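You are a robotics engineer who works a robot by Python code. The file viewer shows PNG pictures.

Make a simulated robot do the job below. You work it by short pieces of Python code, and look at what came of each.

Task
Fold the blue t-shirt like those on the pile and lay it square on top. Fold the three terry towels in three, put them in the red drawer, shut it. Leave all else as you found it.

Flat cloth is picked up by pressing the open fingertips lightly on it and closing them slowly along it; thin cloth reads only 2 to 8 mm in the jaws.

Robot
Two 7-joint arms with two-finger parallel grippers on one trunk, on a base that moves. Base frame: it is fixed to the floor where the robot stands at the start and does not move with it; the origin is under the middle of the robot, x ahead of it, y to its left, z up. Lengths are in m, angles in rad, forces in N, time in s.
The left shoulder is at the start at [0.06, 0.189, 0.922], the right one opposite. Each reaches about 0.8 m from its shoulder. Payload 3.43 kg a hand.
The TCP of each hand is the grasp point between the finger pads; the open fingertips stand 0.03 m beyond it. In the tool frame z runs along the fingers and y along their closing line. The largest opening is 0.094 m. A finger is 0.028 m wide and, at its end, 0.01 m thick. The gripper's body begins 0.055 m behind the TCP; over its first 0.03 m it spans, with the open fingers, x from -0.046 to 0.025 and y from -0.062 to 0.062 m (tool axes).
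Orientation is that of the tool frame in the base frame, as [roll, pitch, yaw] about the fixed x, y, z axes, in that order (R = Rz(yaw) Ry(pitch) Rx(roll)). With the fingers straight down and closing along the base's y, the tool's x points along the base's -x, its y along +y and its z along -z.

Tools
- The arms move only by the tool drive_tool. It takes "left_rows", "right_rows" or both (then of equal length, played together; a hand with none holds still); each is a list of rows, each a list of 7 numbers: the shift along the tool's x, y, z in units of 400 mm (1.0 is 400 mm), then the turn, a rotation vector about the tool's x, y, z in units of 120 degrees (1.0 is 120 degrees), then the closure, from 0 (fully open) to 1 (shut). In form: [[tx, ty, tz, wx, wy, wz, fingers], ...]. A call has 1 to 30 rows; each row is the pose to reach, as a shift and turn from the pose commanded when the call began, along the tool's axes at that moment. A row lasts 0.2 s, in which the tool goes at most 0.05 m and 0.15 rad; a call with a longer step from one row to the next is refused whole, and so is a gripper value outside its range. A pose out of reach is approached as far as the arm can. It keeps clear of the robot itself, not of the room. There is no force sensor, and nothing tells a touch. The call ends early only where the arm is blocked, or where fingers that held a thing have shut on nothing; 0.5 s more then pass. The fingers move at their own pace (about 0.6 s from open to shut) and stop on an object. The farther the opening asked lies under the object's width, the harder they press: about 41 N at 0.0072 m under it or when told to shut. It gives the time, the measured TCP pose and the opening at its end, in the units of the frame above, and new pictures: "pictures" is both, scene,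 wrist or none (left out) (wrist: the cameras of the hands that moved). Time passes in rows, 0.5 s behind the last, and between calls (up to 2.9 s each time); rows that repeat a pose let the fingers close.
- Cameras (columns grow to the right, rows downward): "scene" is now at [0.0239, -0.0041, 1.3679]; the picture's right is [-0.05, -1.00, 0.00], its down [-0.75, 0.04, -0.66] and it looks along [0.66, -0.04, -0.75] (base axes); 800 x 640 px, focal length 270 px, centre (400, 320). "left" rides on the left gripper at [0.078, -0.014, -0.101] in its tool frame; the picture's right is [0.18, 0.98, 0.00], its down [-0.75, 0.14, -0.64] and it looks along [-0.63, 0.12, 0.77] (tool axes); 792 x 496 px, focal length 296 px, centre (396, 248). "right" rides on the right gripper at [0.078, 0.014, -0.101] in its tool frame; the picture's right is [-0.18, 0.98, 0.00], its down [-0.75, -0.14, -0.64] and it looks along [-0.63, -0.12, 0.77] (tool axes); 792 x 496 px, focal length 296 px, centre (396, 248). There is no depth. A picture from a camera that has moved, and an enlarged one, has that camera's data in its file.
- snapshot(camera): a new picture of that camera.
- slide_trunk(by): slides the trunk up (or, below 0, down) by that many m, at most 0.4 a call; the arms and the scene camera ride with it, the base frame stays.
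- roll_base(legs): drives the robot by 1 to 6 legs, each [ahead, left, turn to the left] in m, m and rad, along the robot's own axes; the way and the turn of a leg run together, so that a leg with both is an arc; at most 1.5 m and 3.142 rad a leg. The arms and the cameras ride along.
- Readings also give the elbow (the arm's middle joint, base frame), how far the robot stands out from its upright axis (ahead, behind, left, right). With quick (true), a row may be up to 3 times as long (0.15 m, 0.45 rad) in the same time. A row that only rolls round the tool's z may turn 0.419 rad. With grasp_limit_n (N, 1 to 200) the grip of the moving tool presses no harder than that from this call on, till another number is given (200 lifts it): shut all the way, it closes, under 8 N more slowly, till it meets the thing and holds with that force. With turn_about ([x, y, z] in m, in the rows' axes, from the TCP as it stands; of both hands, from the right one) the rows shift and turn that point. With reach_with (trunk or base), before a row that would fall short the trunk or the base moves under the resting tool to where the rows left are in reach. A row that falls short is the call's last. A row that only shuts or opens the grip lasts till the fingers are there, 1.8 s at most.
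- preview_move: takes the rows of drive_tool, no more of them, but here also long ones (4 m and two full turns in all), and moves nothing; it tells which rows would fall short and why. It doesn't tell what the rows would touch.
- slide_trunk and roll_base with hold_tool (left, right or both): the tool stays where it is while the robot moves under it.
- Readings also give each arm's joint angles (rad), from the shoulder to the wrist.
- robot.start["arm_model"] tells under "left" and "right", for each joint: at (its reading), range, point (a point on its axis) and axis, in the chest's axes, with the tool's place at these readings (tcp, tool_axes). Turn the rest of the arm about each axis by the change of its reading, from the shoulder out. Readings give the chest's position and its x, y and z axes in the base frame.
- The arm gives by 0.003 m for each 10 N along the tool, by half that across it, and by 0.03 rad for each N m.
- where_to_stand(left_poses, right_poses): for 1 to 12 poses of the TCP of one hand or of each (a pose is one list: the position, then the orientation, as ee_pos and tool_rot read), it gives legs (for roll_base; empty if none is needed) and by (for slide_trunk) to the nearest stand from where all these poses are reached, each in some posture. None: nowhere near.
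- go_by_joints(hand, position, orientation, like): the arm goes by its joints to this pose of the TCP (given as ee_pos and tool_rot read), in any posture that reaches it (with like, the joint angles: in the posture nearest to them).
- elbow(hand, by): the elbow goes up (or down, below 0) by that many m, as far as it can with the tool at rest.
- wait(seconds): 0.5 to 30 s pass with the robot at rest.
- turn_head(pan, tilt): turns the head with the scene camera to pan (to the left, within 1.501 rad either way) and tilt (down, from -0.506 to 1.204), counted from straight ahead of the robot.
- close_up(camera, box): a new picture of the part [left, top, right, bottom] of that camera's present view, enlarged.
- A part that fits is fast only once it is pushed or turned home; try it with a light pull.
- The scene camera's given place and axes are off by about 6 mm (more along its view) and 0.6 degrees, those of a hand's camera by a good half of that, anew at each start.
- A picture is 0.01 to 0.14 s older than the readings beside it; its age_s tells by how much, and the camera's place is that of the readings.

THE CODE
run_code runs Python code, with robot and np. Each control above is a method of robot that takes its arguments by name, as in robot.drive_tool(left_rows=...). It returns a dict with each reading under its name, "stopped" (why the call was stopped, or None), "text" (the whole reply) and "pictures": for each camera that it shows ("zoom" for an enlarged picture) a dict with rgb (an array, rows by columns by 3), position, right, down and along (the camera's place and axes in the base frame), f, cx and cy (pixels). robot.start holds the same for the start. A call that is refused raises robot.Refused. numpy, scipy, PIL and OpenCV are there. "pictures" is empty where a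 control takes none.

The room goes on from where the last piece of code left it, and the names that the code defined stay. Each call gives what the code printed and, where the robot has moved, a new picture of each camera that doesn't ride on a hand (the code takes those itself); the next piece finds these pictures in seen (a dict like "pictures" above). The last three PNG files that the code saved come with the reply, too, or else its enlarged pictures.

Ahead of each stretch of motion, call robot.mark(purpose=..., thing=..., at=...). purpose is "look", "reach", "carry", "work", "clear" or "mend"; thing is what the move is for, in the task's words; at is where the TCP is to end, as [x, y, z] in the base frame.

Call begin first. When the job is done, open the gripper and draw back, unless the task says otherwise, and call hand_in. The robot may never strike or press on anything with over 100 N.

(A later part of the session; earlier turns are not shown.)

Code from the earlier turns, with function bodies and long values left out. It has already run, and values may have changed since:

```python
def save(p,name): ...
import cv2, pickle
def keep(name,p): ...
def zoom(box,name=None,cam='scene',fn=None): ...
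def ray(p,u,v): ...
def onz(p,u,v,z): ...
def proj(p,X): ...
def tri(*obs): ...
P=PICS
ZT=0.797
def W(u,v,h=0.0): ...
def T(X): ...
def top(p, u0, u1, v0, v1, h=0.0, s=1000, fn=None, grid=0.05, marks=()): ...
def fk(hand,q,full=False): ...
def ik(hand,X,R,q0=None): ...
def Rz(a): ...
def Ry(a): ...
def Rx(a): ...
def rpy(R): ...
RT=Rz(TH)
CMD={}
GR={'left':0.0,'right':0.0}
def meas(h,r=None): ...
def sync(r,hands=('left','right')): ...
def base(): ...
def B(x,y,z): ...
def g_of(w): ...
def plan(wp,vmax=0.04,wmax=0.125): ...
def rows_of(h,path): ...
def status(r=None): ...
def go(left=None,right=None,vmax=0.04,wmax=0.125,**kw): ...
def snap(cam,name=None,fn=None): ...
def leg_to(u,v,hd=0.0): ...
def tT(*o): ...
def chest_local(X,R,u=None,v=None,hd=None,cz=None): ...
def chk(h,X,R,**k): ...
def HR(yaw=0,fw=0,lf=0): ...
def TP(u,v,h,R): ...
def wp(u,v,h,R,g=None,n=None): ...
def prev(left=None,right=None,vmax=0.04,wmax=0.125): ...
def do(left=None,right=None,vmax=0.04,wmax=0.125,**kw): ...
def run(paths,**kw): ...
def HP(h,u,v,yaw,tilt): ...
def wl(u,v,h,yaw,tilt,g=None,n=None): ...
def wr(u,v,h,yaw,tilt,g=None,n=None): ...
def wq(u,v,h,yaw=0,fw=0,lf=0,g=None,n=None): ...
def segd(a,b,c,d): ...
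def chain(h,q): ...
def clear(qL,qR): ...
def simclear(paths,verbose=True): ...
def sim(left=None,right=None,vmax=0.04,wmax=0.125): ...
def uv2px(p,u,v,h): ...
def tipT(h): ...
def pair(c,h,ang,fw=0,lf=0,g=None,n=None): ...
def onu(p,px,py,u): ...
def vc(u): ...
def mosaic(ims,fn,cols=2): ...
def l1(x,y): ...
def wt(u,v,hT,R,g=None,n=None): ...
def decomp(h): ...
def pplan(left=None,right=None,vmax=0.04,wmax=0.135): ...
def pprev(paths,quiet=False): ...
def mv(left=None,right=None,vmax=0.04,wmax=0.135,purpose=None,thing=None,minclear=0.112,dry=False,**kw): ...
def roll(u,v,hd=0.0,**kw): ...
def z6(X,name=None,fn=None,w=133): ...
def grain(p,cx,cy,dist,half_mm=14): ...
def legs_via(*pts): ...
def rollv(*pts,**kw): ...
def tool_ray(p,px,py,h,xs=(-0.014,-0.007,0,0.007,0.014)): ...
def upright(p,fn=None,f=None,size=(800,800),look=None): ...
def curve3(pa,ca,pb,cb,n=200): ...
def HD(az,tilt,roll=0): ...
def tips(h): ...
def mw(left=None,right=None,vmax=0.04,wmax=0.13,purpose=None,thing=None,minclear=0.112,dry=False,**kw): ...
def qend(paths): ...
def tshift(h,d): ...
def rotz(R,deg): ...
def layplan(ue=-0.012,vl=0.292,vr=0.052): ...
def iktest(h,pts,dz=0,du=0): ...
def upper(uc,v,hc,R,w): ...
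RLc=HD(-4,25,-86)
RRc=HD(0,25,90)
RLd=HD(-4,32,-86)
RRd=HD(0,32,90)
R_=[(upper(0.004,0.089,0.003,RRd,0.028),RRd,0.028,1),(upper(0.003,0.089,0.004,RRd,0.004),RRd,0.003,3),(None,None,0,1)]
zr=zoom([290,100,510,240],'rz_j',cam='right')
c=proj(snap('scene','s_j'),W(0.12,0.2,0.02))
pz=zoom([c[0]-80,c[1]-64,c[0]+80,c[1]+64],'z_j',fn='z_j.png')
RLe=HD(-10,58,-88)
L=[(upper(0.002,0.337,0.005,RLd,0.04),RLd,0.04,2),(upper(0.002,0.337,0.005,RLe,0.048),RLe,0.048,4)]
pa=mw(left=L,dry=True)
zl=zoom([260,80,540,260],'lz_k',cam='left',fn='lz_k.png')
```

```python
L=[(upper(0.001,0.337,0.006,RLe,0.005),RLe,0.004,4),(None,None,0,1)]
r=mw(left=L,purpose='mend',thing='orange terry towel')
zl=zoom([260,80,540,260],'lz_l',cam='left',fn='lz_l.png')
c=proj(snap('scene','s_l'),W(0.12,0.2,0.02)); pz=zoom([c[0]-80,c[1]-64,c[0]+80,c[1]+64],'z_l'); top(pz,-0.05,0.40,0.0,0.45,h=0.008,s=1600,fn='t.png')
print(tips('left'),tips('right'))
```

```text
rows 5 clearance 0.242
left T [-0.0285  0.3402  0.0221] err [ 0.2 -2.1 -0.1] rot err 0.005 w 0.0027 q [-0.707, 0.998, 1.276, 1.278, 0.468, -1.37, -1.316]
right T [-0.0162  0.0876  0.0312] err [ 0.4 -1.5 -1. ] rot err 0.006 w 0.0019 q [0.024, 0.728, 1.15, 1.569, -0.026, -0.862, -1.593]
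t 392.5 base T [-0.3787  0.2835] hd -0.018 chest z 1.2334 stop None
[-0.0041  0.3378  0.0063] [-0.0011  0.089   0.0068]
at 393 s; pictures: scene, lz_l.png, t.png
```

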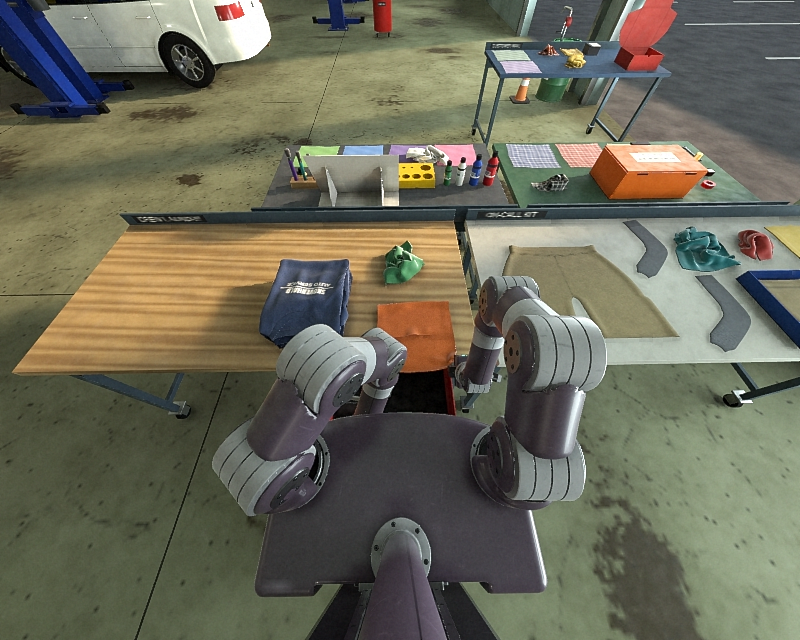

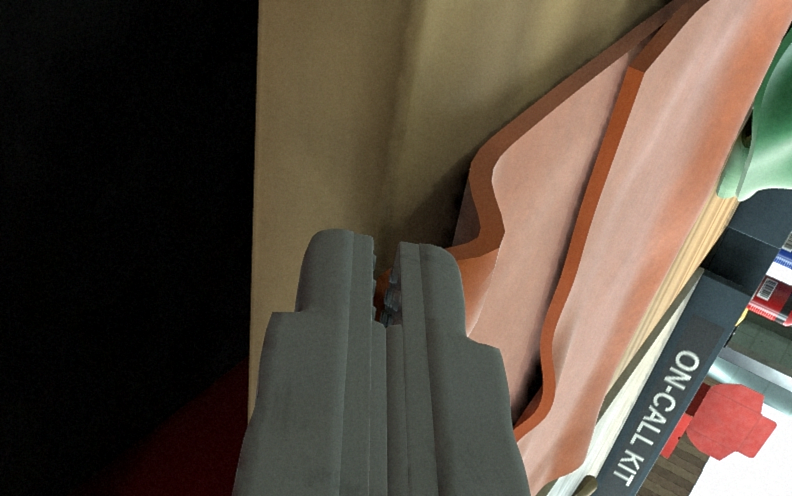

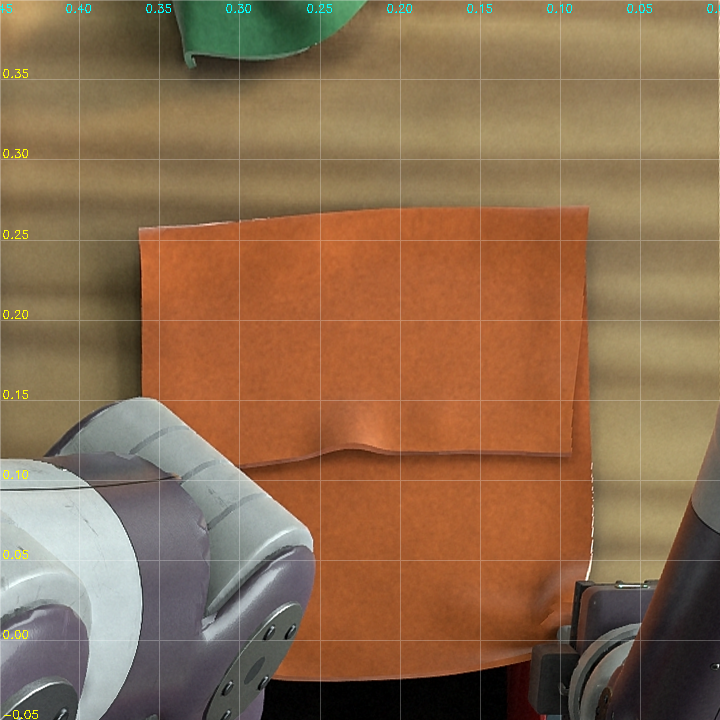

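```python
L=[((0.012,0.338,0.05),HD(-9,46,-87),0),((0.06,0.339,0.094),HD(-9,36,-85),0),((0.125,0.341,0.105),HD(-9,28,-83),0),((0.19,0.343,0.07),HD(-10,22,-80),0),((0.222,0.344,0.026),HD(-10,20,-80),0)]
R_=[((0.005,0.089,0.058),HD(0,30,90),0),((0.06,0.091,0.112),HD(0,28,90),0),((0.135,0.094,0.124),HD(0,26,90),0),((0.212,0.096,0.08),HD(0,24,90),0),((0.25,0.098,0.026),HD(0,23,90),0)]
r=mw(left=L,right=R_,vmax=0.032,purpose='work',thing='orange terry towel')
c=proj(snap('scene','s_m'),W(0.17,0.2,0.02)); pz=zoom([c[0]-80,c[1]-64,c[0]+80,c[1]+64],'z_m'); top(pz,-0.05,0.40,0.0,0.45,h=0.012,s=1600,fn='t.png')
pl=snap('left','l_m','l_m.png'); pr=snap('right','r_m','r_m.png')
```

```text
14 rows; left hand would fall short: row 12, 13, 14 (row 12: the arm can't take that pose from this posture; short by 0.015 m and 0.017 rad; another posture of the arm reaches the last pose; with reach_with the robot looks for a place from which the rows are in reach)
rows 14 clearance 0.241
Traceback (most recent call last):
  File "code170", line 3, in <module>
    r=mw(left=L,right=R_,vmax=0.032,purpose='work',thing='orange terry towel')
  File "code132", line 21, in mw
    assert ok,'not in reach'; assert c>=minclear,'arms too close'
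           ^^
AssertionError: not in reach
at 393 s; pictures: scene
```

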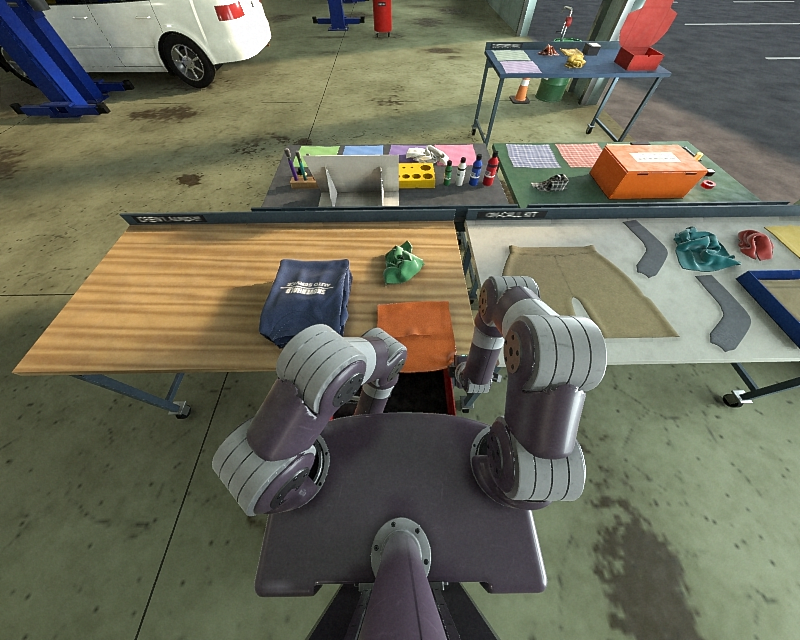

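```python
L=[(0.012,0.338,0.046,-92,46,0),(0.06,0.339,0.090,-90,36,0),(0.125,0.341,0.101,-90,28,0),(0.19,0.343,0.066,-90,20,0),(0.222,0.344,0.022,-90,16,0)]
R_=[(0.005,0.089,0.054,90,30,0),(0.06,0.091,0.108,90,28,0),(0.135,0.094,0.120,90,26,0),(0.212,0.096,0.076,90,22,0),(0.25,0.098,0.022,90,19,0)]
r=mv(left=L,right=R_,vmax=0.032,purpose='work',thing='orange terry towel')
c=proj(snap('scene','s_m'),W(0.17,0.2,0.02)); pz=zoom([c[0]-80,c[1]-64,c[0]+80,c[1]+64],'z_m'); top(pz,-0.05,0.40,0.0,0.45,h=0.012,s=1600,fn='t.png')
pl=snap('left','l_m','l_m.png'); pr=snap('right','r_m','r_m.png')
```

```text
rows 15 clearance 0.249
left T [0.2143 0.3455 0.0546] err [ 0.2 -0.4 -0.7] rot err 0.006 w 0.0019 q [-0.22, 1.203, 0.353, 0.997, -0.007, 0.304, -1.321]
right T [0.2399 0.0974 0.0543] err [-0.5 -0.5 -0.6] rot err 0.006 w 0.0019 q [-0.021, 1.201, 0.435, 0.866, -0.009, 0.302, -1.559]
t 396.2 base T [-0.3788  0.2834] hd -0.018 chest z 1.2299 stop None
at 396 s; pictures: scene, t.png, l_m.png, r_m.png
```

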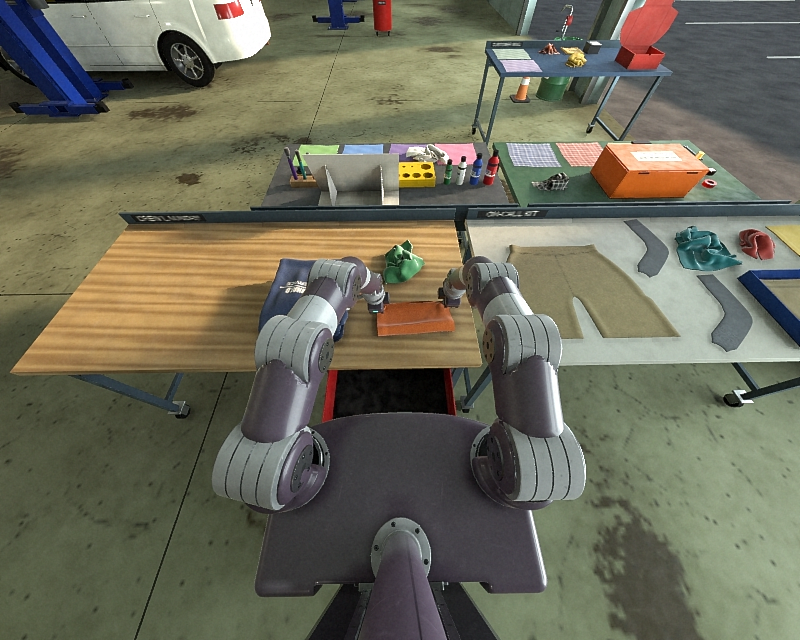

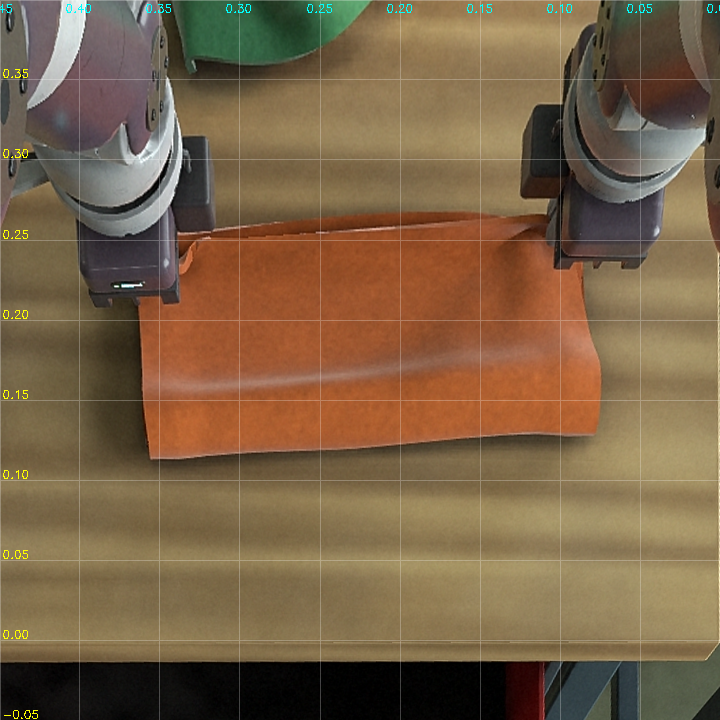

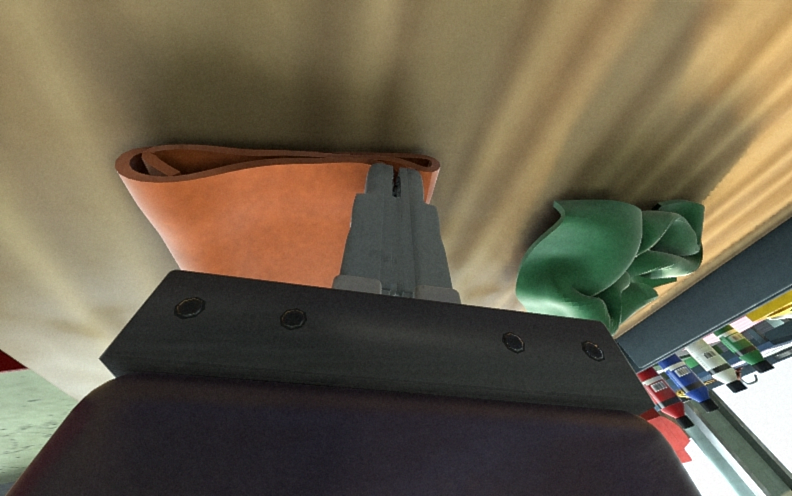

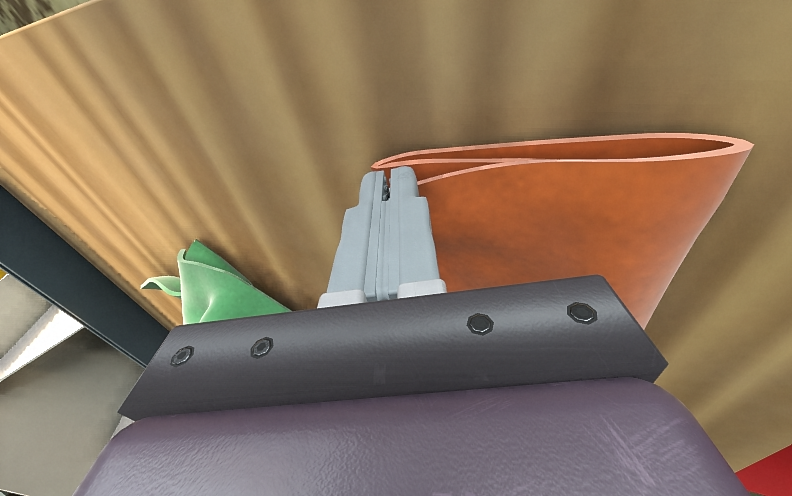

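```python
L=[(0.226,0.344,0.022,-90,16,0.016,2),(0.232,0.340,0.05,-90,12,0.034,2),(0.195,0.308,0.05,-90,0,0.05,3)]
R_=[(0.252,0.098,0.022,90,19,0.016,2),(0.256,0.102,0.05,90,15,0.034,2),(0.203,0.135,0.05,90,0,0.05,3)]
r=mv(left=L,right=R_,purpose='clear',thing='orange terry towel')
c=proj(snap('scene','s_n'),W(0.17,0.2,0.02)); pz=zoom([c[0]-80,c[1]-64,c[0]+80,c[1]+64],'z_n'); top(pz,-0.05,0.40,0.0,0.45,h=0.012,s=1600,fn='t.png')
pl=snap('left','l_n','l_n.png'); pr=snap('right','r_n','r_n.png')
```

```text
rows 7 clearance 0.173
left T [0.1958 0.3074 0.0844] err [ 0.6 -0.8 -0.1] rot err 0.007 w 0.0498 q [-0.298, 1.319, 0.173, 0.833, -0.003, 0.812, -1.248]
right T [0.2038 0.1345 0.0839] err [ 0.6 -0.7 -0.6] rot err 0.003 w 0.0498 q [-0.093, 1.239, 0.291, 0.824, -0.005, 0.785, -1.491]
t 398.3 base T [-0.3788  0.2834] hd -0.018 chest z 1.2299 stop None
at 398 s; pictures: scene, t.png, l_n.png, r_n.png
```

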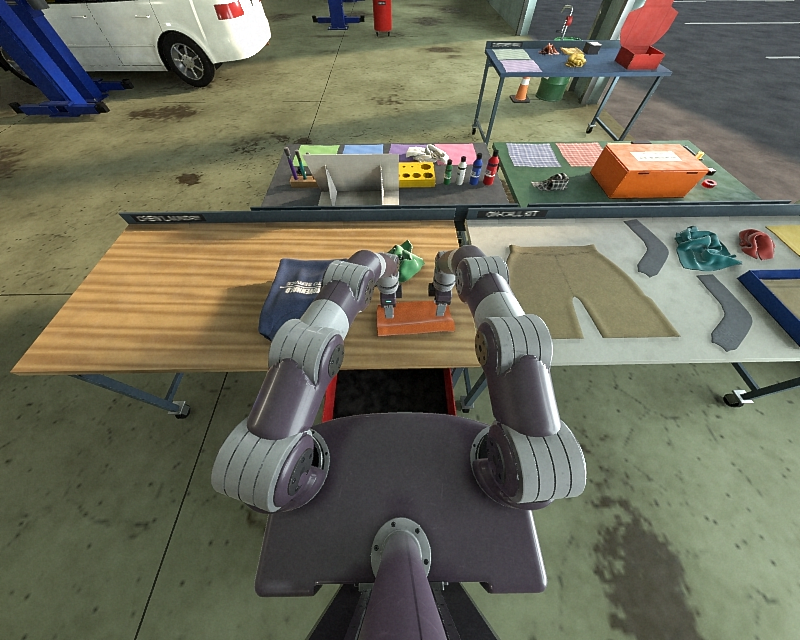

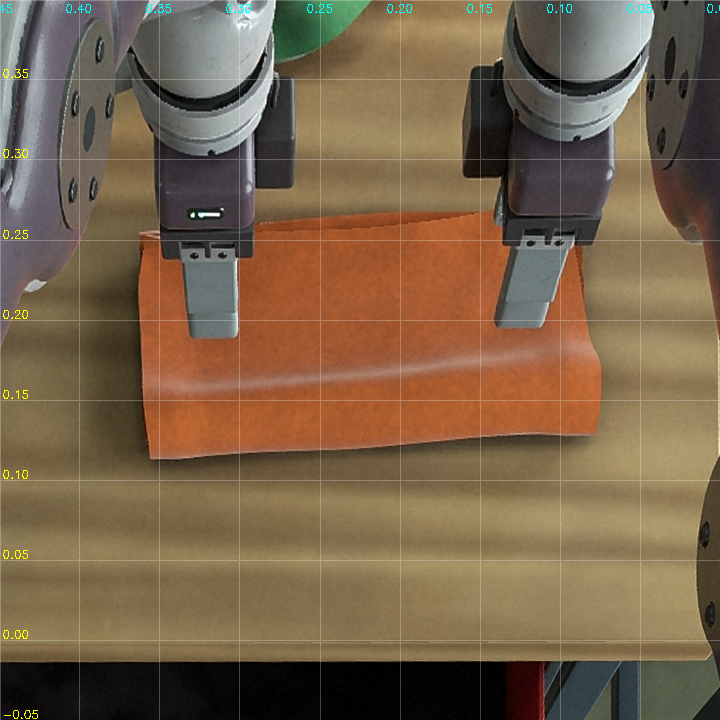

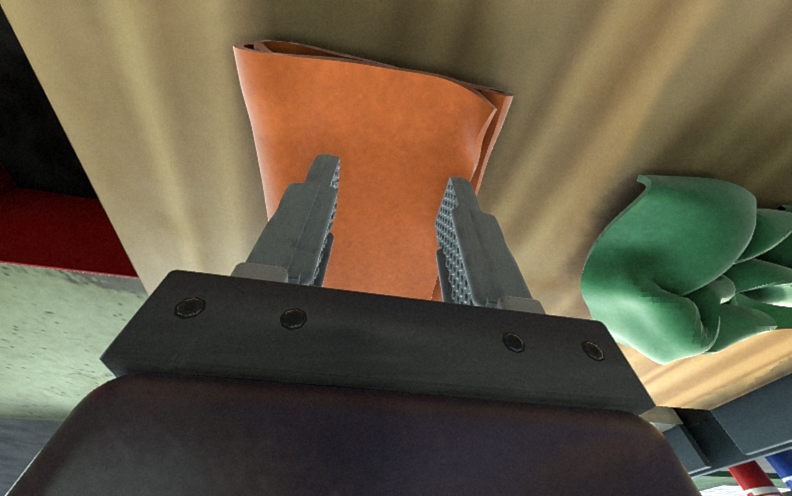

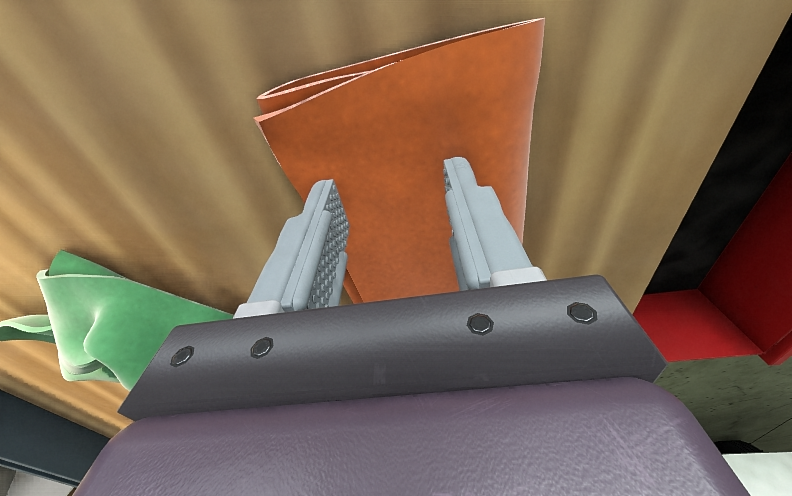

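```python
r=mv(left=[(0.188,0.308,0.009,-90,0,0.05,2)],right=[(0.199,0.135,0.009,90,0,0.05,2)],purpose='reach',thing='orange terry towel')
pl=snap('left','l_o'); pr=snap('right','r_o'); mosaic([pl,pr],'m.png')
```

```text
rows 2 clearance 0.173
left T [0.1891 0.3069 0.0444] err [ 0.8 -1.3  0.9] rot err 0.005 w 0.0498 q [-0.302, 1.428, 0.166, 0.763, -0.003, 0.782, -1.243]
right T [0.2001 0.1341 0.044 ] err [ 0.9 -1.1  0.5] rot err 0.003 w 0.0498 q [-0.091, 1.36, 0.274, 0.747, -0.005, 0.759, -1.494]
t 399.1 base T [-0.3787  0.2835] hd -0.018 chest z 1.2302 stop None
at 399 s; pictures: scene, m.png
```

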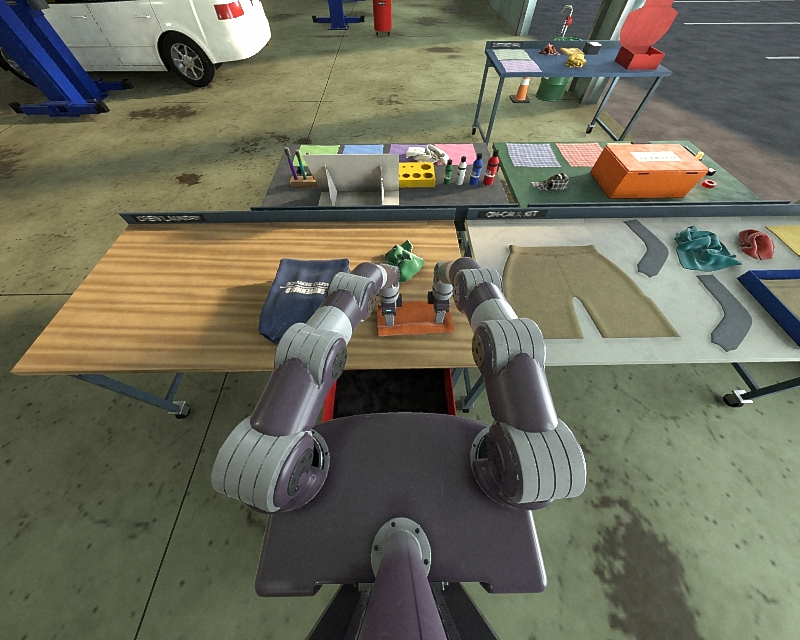

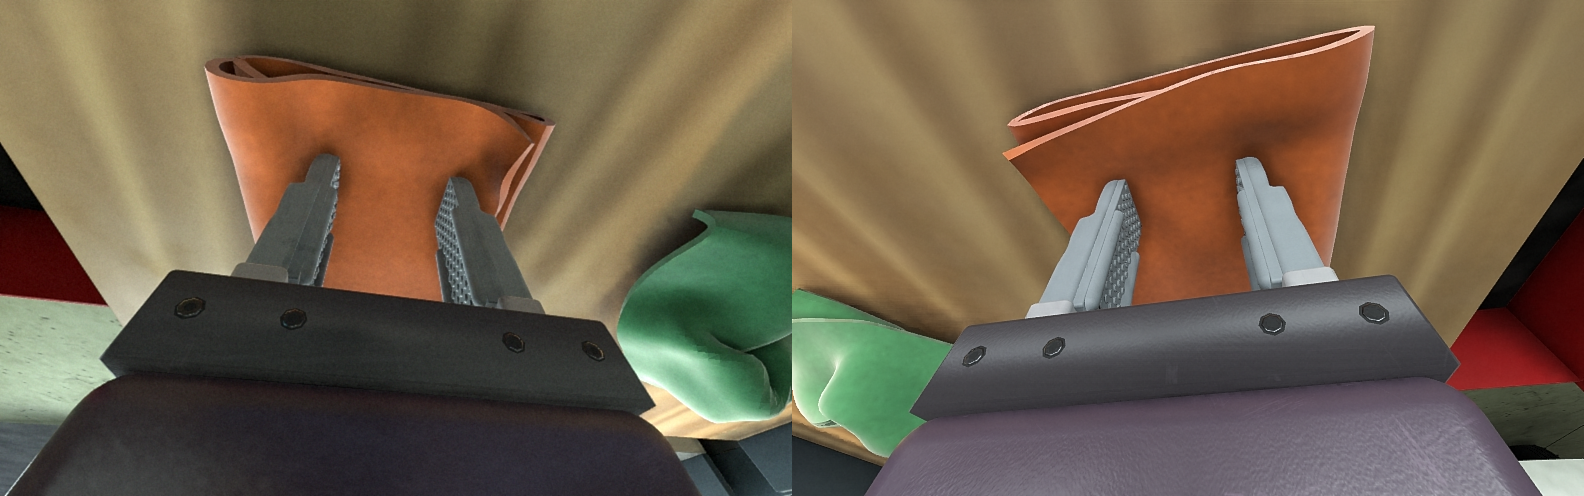

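```python
robot.mark(purpose='carry',thing='orange terry towel',at=[float(x) for x in W(0.03,0.345,0.044)])
r=roll(-0.379-0.159,0.2835+0.04,-0.018)
c=proj(snap('scene','s_p'),W(0.03,0.26,0.02)); pz=zoom([c[0]-80,c[1]-64,c[0]+80,c[1]+64],'z_p'); top(pz,-0.2,0.25,0.04,0.49,h=0.012,s=1600,fn='t.png')
pl=snap('left','l_p'); pr=snap('right','r_p'); mosaic([pl,pr],'m.png')
```

```text
left T [0.031  0.3469 0.0436] err [0. 0. 0.] rot err 0.000 w 0.0498 q [-0.302, 1.426, 0.169, 0.766, -0.002, 0.778, -1.244]
right T [0.0433 0.1738 0.0439] err [0. 0. 0.] rot err 0.000 w 0.0498 q [-0.091, 1.36, 0.274, 0.747, -0.005, 0.757, -1.492]
t 404.9 base T [-0.5375  0.3284] hd -0.02 chest z 1.2298 stop None
at 405 s; pictures: scene, t.png, m.png
```

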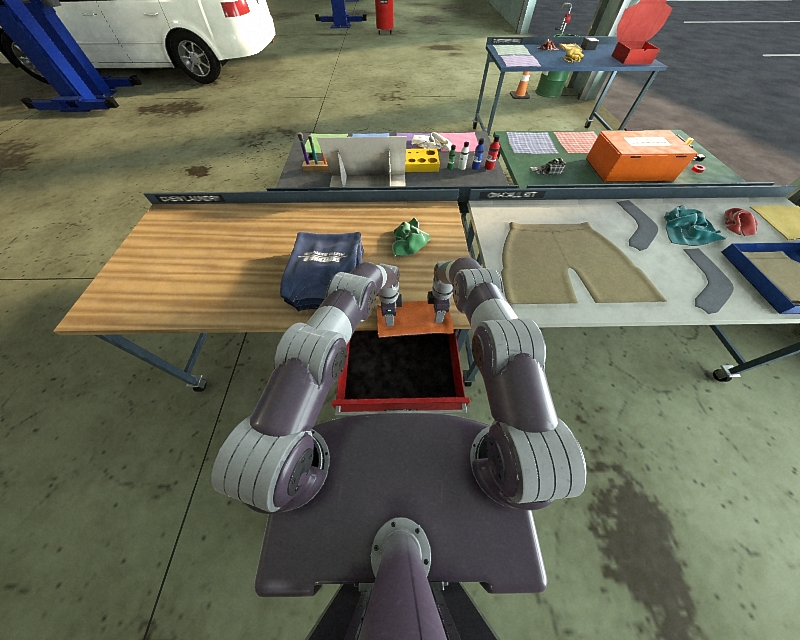

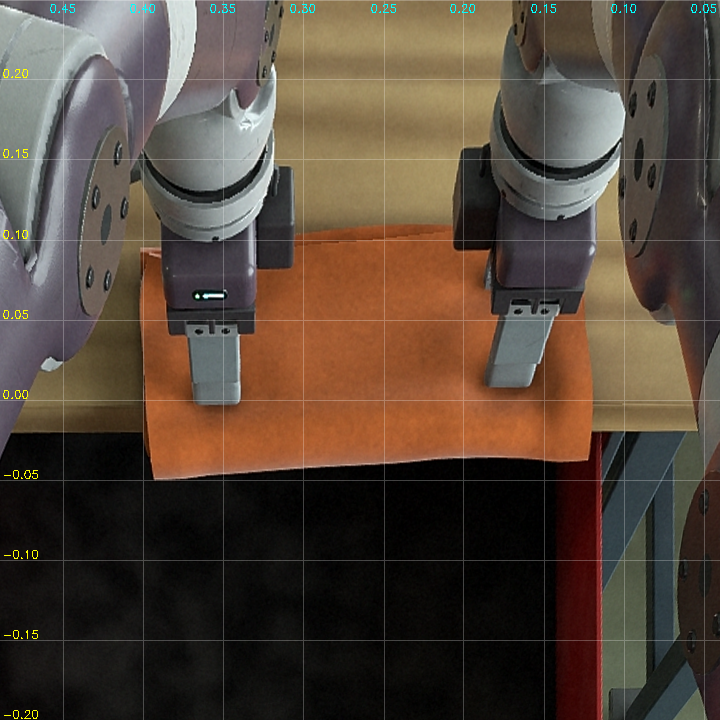

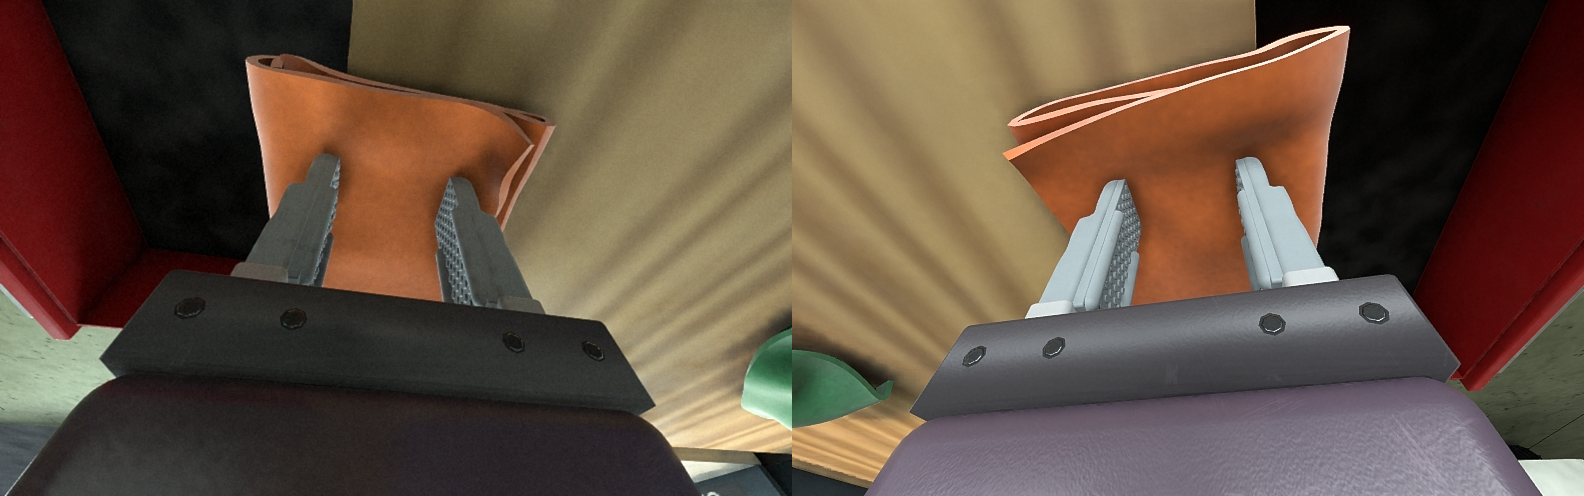

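```python
def wpl(left=None,right=None,vmax=0.04,wmax=0.13):
    wp_={}
    for h,ws in (('left',left),('right',right)):
        if not ws: continue
        out=[]; R=CMD[h][1]; p=tips(h); g=GR[h]
        for w in ws:
            if w[0] is not None: p=np.array(w[0],float)
            if w[1] is not None: R=w[1]
            if w[2] is not None: g=g_of(w[2])
            out.append(wt(p[0],p[1],p[2],R,g,w[3] if len(w)>3 else None))
        wp_[h]=out
    return plan(wp_,vmax,wmax)
def cat(*fs):
    "join planned parts: each is a function that plans from the end of the one before"
    c0=dict(CMD); g0=dict(GR); out={}
    try:
        for f in fs:
            p=f()
            for h,x in p.items(): out.setdefault(h,[]).extend(x); CMD[h]=x[-1][:2]; GR[h]=x[-1][2]
    finally: CMD.update(c0); GR.update(g0)
    return out
def runp(paths,purpose,thing,minclear=0.112,dry=False,**kw):
    ok=pprev(paths); c=simclear(paths,False); print('rows',len(next(iter(paths.values()))),'clearance',c)
    if dry: qend(paths); return ok
    assert ok,'not in reach'; assert c>=minclear,'arms too close'
    robot.mark(purpose=purpose,thing=thing,at=[float(x) for x in next(iter(paths.values()))[-1][0]])
    return run(paths,**kw)
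RLs=HD(-3,78,-90); RRs=HD(0,78,90)
pa=cat(lambda:pplan([(0.028,0.347,0.035,-90,4,0.05,1),(-0.045,0.347,0.055,-95,48,0.06)],[(0.04,0.174,0.035,90,4,0.05,1),(-0.04,0.174,0.055,90,48,0.06)]),
       lambda:wpl([((-0.068,0.347,0.008),RLs,0.06)],[((-0.062,0.174,0.008),RRs,0.06)]))
r=runp(pa,'reach','orange terry towel')
pl=snap('left','l_q'); pr=snap('right','r_q'); mosaic([pl,pr],'m.png')
```

```text
rows 12 clearance 0.156
left T [-0.0971  0.3487  0.0141] err [ 0.2  0.1 -0.1] rot err 0.005 w 0.0597 q [-0.7, 1.405, 0.876, 1.065, 0.646, -1.524, -1.449]
right T [-0.0912  0.174   0.0144] err [ 0.1 -0.   0.2] rot err 0.004 w 0.0597 q [-0.22, 1.241, 1.36, 0.705, 0.201, -1.524, -1.541]
t 407.9 base T [-0.5374  0.3284] hd -0.02 chest z 1.2296 stop None
at 408 s; pictures: scene, m.png
```

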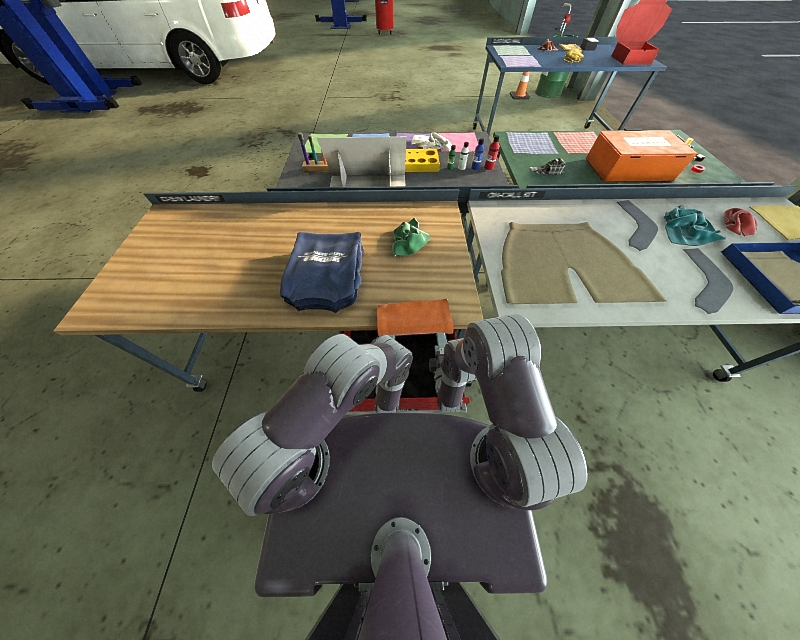

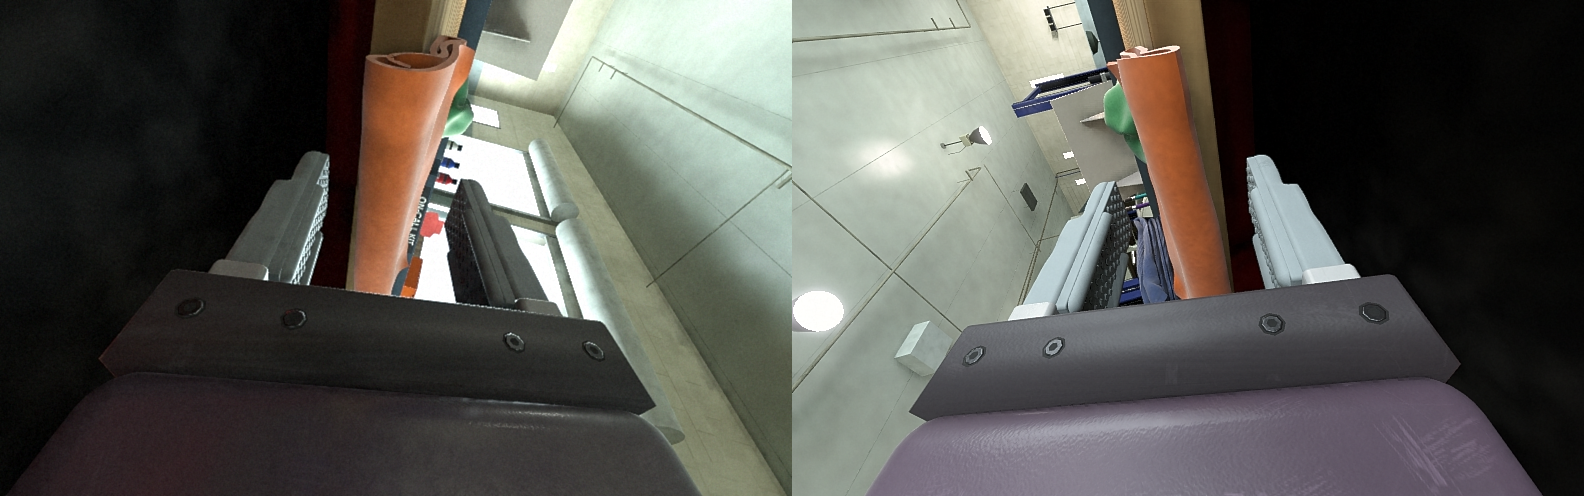

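```python
def bright(p,g=0.4): return (255*(np.asarray(p['rgb'])/255.)**g).astype(np.uint8)
mosaic([bright(P['l_q']),bright(P['r_q'])],'m.png')
for n,px in (('l_q',[(362,150),(432,150)]),('r_q',[(345,150),(412,150)])):
    for a in px: print(n,a,np.round(onu(P[n],*a,-0.03),4))
```

```text
l_q (362, 150) [-0.03    0.3507 -0.022 ]
l_q (432, 150) [-0.03    0.3617  0.0186]
r_q (345, 150) [-0.03    0.1519  0.0262]
r_q (412, 150) [-0.03    0.1615 -0.0103]
at 408 s; pictures: m.png
```

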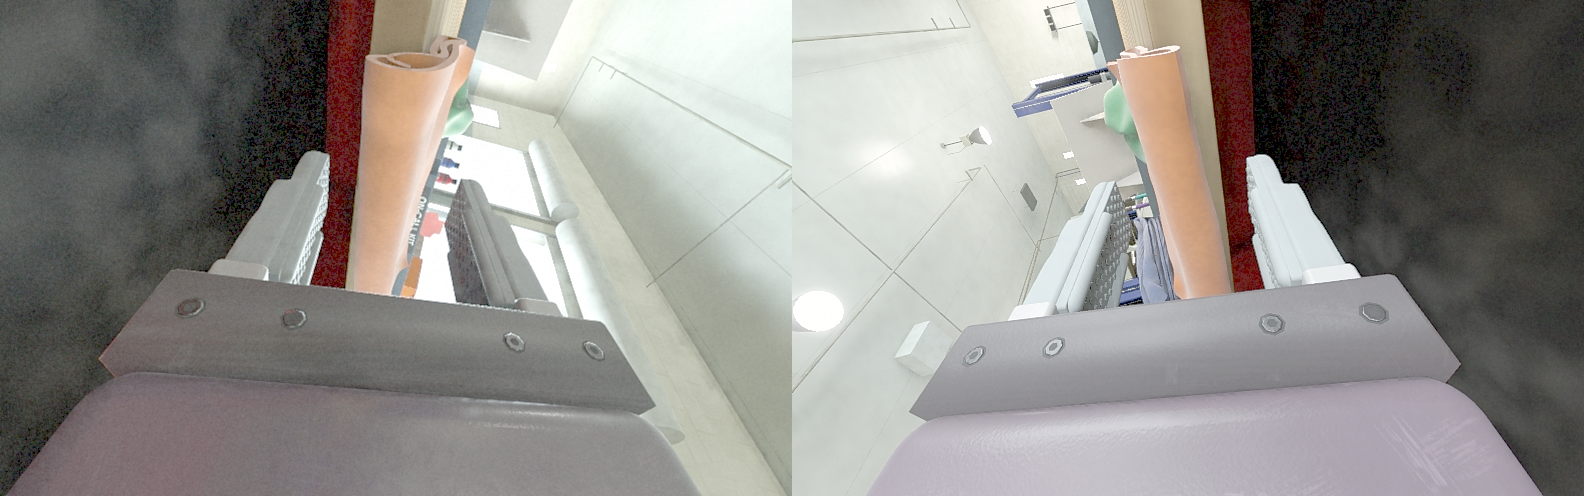

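```python
r=mw(left=[((-0.009,0.346,-0.002),None,0.06,3),((-0.008,0.346,0.006),None,0.012,4),(None,None,0,1)],
     right=[((-0.008,0.174,0.002),None,0.06,3),((-0.007,0.174,0.007),None,0.012,4),(None,None,0,1)],purpose='reach',thing='orange terry towel')
pl=snap('left','l_r'); pr=snap('right','r_r'); mosaic([pl,pr],'m.png')
c=proj(snap('scene','s_r'),W(-0.08,0.3,-0.05)); pz=zoom([c[0]-110,c[1]-88,c[0]+110,c[1]+88],'z_r',fn='z_r.png')
```

```text
rows 8 clearance 0.168
left T [-0.0371  0.3475  0.0124] err [ 0.2 -0.   0.2] rot err 0.003 w 0.0125 q [-0.562, 1.452, 0.77, 0.977, 0.52, -1.412, -1.543]
right T [-0.037   0.1735  0.0128] err [-0.8 -0.4 -0.4] rot err 0.004 w 0.011 q [-0.173, 1.297, 1.225, 0.642, 0.154, -1.389, -1.567]
t 410.4 base T [-0.5373  0.3283] hd -0.02 chest z 1.2296 stop None
at 410 s; pictures: scene, m.png, z_r.png
```

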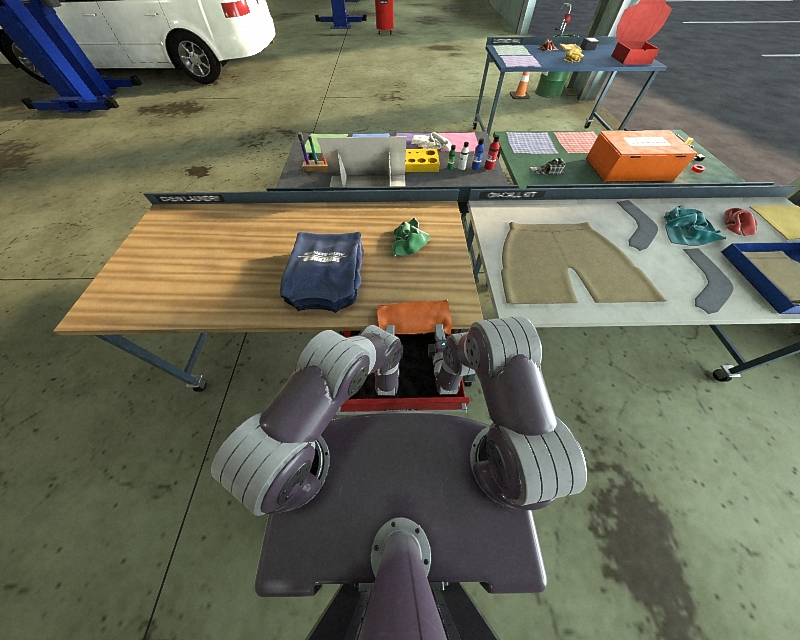

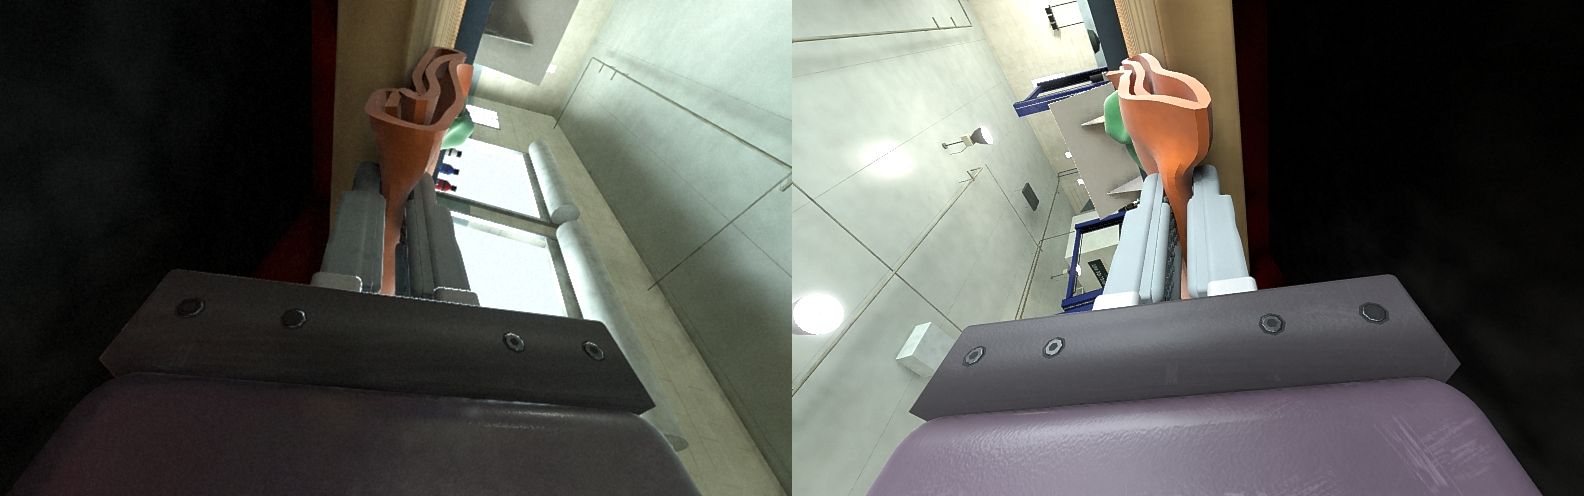

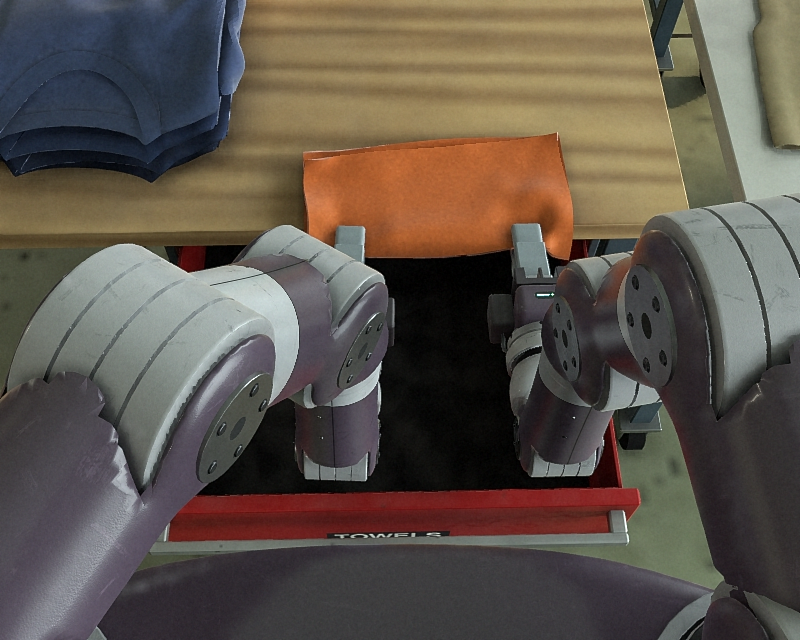

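```python
def crop(p,x,y,w=60,s=5,g=0.5):
    a=bright(p,g); a=np.pad(a,((w,w),(w,w),(0,0))); a=a[y:y+2*w,x:x+2*w]; return cv2.resize(a,None,fx=s,fy=s,interpolation=cv2.INTER_CUBIC)
mosaic([crop(P['l_p'],147,247,40,5),crop(P['r_a'],752,57,40,5),crop(P['r_a'],672,262,40,5),crop(P['r_p'],715,290,40,5)],'m.png',4)
print('front right floor',tT((P['l_p'],147,247),(P['r_a'],778,57)))
print('front left floor',tT((P['r_p'],715,290),(P['r_a'],672,262)))
for px in [(200,497),(620,490),(620,500),(640,490),(605,330),(622,480)]: print(px,np.round(T(onz(P['z_r'],*px,ZT-0.03)),4))
```

```text
front right floor (array([-0.2505,  0.1222, -0.1512]), [0.0028, 0.0028])
front left floor (array([-0.2298,  0.3996, -0.0438]), [0.0329, 0.0329])
(200, 497) [-0.2617  0.4902 -0.03  ]
(620, 490) [-0.2619  0.1059 -0.03  ]
(620, 500) [-0.271   0.1073 -0.03  ]
(640, 490) [-0.2622  0.0876 -0.03  ]
(605, 330) [-0.101   0.0976 -0.03  ]
(622, 480) [-0.2527  0.1027 -0.03  ]
at 410 s; pictures: m.png
```

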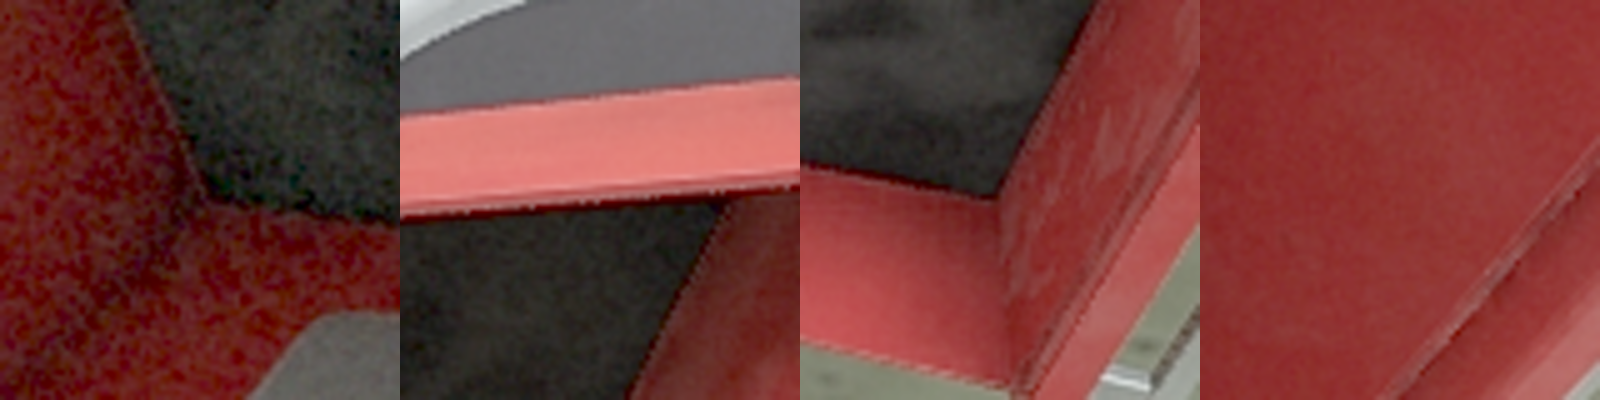

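```python
def uh(*obs):
    A=[];b=[]
    for p,x,y in obs:
        o,d=ray(p,x,y); o=T(o); d=RT.T@d; n=np.array([d[2],-d[0]]); n/=np.linalg.norm(n); A.append(n); b.append(n@o[[0,2]])
    s=np.linalg.lstsq(np.array(A),np.array(b),rcond=None)[0]; return s,np.array(A)@s-np.array(b)
s,e=uh((P['l_p'],148,247),(P['r_a'],671,261),(P['r_a'],778,58)); print(s,e)
print(onu(P['l_p'],148,247,s[0]),onu(P['r_a'],671,261,s[0]))
s2,e=uh((P['l_p'],148,247),(P['r_a'],671,261),(P['r_p'],625,288),(P['r_p'],700,130),(P['l_p'],50,20)); print(s2,e)
print('rim',uh((P['l_p'],78,325),(P['r_a'],676,300)), 'back',[np.round(T(onz(P['l_q'],*px,ZT+s[1])),3) for px in [(328,30),(328,140)]])
```

```text
[-0.2432 -0.141 ] [ 0.      0.0026 -0.0026]
[-0.2432  0.1332 -0.1411] [-0.2432  0.5139 -0.152 ]
[-0.2421 -0.1474] [-0.0051  0.      0.0055  0.0025 -0.003 ]
rim (array([-0.2492, -0.0341]), array([0., 0.])) back [array([ 0.212,  0.367, -0.141]), array([ 0.217,  0.23 , -0.141])]
at 410 s; pictures: none, as the robot has not moved
```

```python
L1=[((-0.04,0.362,0.045),HD(-3,62,-89),0),((-0.068,0.398,0.07),HD(-4,42,-87),0),((-0.058,0.406,0.03),HD(-5,34,-85),0),((-0.035,0.406,-0.025),HD(-5,33,-85),0)]
R1=[((-0.04,0.190,0.045),HD(0,62,90),0),((-0.068,0.226,0.07),HD(0,42,90),0),((-0.060,0.234,0.03),HD(0,34,90),0),((-0.037,0.234,-0.025),HD(0,33,90),0)]
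L2=[((-0.05,0.406,-0.075),None,0),((-0.08,0.406,-0.112),None,0),((-0.097,0.406,-0.126),None,0)]
R2=[((-0.05,0.234,-0.075),None,0),((-0.08,0.234,-0.112),None,0),((-0.097,0.234,-0.126),None,0)]
ok=runp(wpl(L1+L2,R1+R2),'carry','orange terry towel',dry=True)
if ok:
    r=runp(wpl(L1,R1,vmax=0.03),'carry','orange terry towel')
    pl=snap('left','l_s'); pr=snap('right','r_s'); mosaic([bright(pl,0.7),bright(pr,0.7)],'m.png')
    c=proj(snap('scene','s_s'),W(-0.08,0.32,-0.05)); pz=zoom([c[0]-100,c[1]-80,c[0]+100,c[1]+80],'z_s',fn='z_s.png')
```

```text
rows 15 clearance 0.165
left [-0.36  1.42  0.72  1.15  0.24 -0.71 -1.42]
right [-0.38  1.3   1.02  0.85  0.34 -0.6  -1.56]
rows 10 clearance 0.165
left T [-0.05    0.4071 -0.0007] err [ 1.2 -0.6 -0.9] rot err 0.006 w 0.011 q [-0.283, 1.065, 0.723, 1.337, 0.216, -0.564, -1.484]
right T [-0.0523  0.2337  0.0003] err [ 1.  -0.6  0.1] rot err 0.007 w 0.0084 q [-0.323, 0.909, 1.072, 1.019, 0.401, -0.45, -1.679]
t 413.6 base T [-0.5374  0.3284] hd -0.02 chest z 1.2296 stop None
at 415 s; pictures: scene, m.png, z_s.png
```

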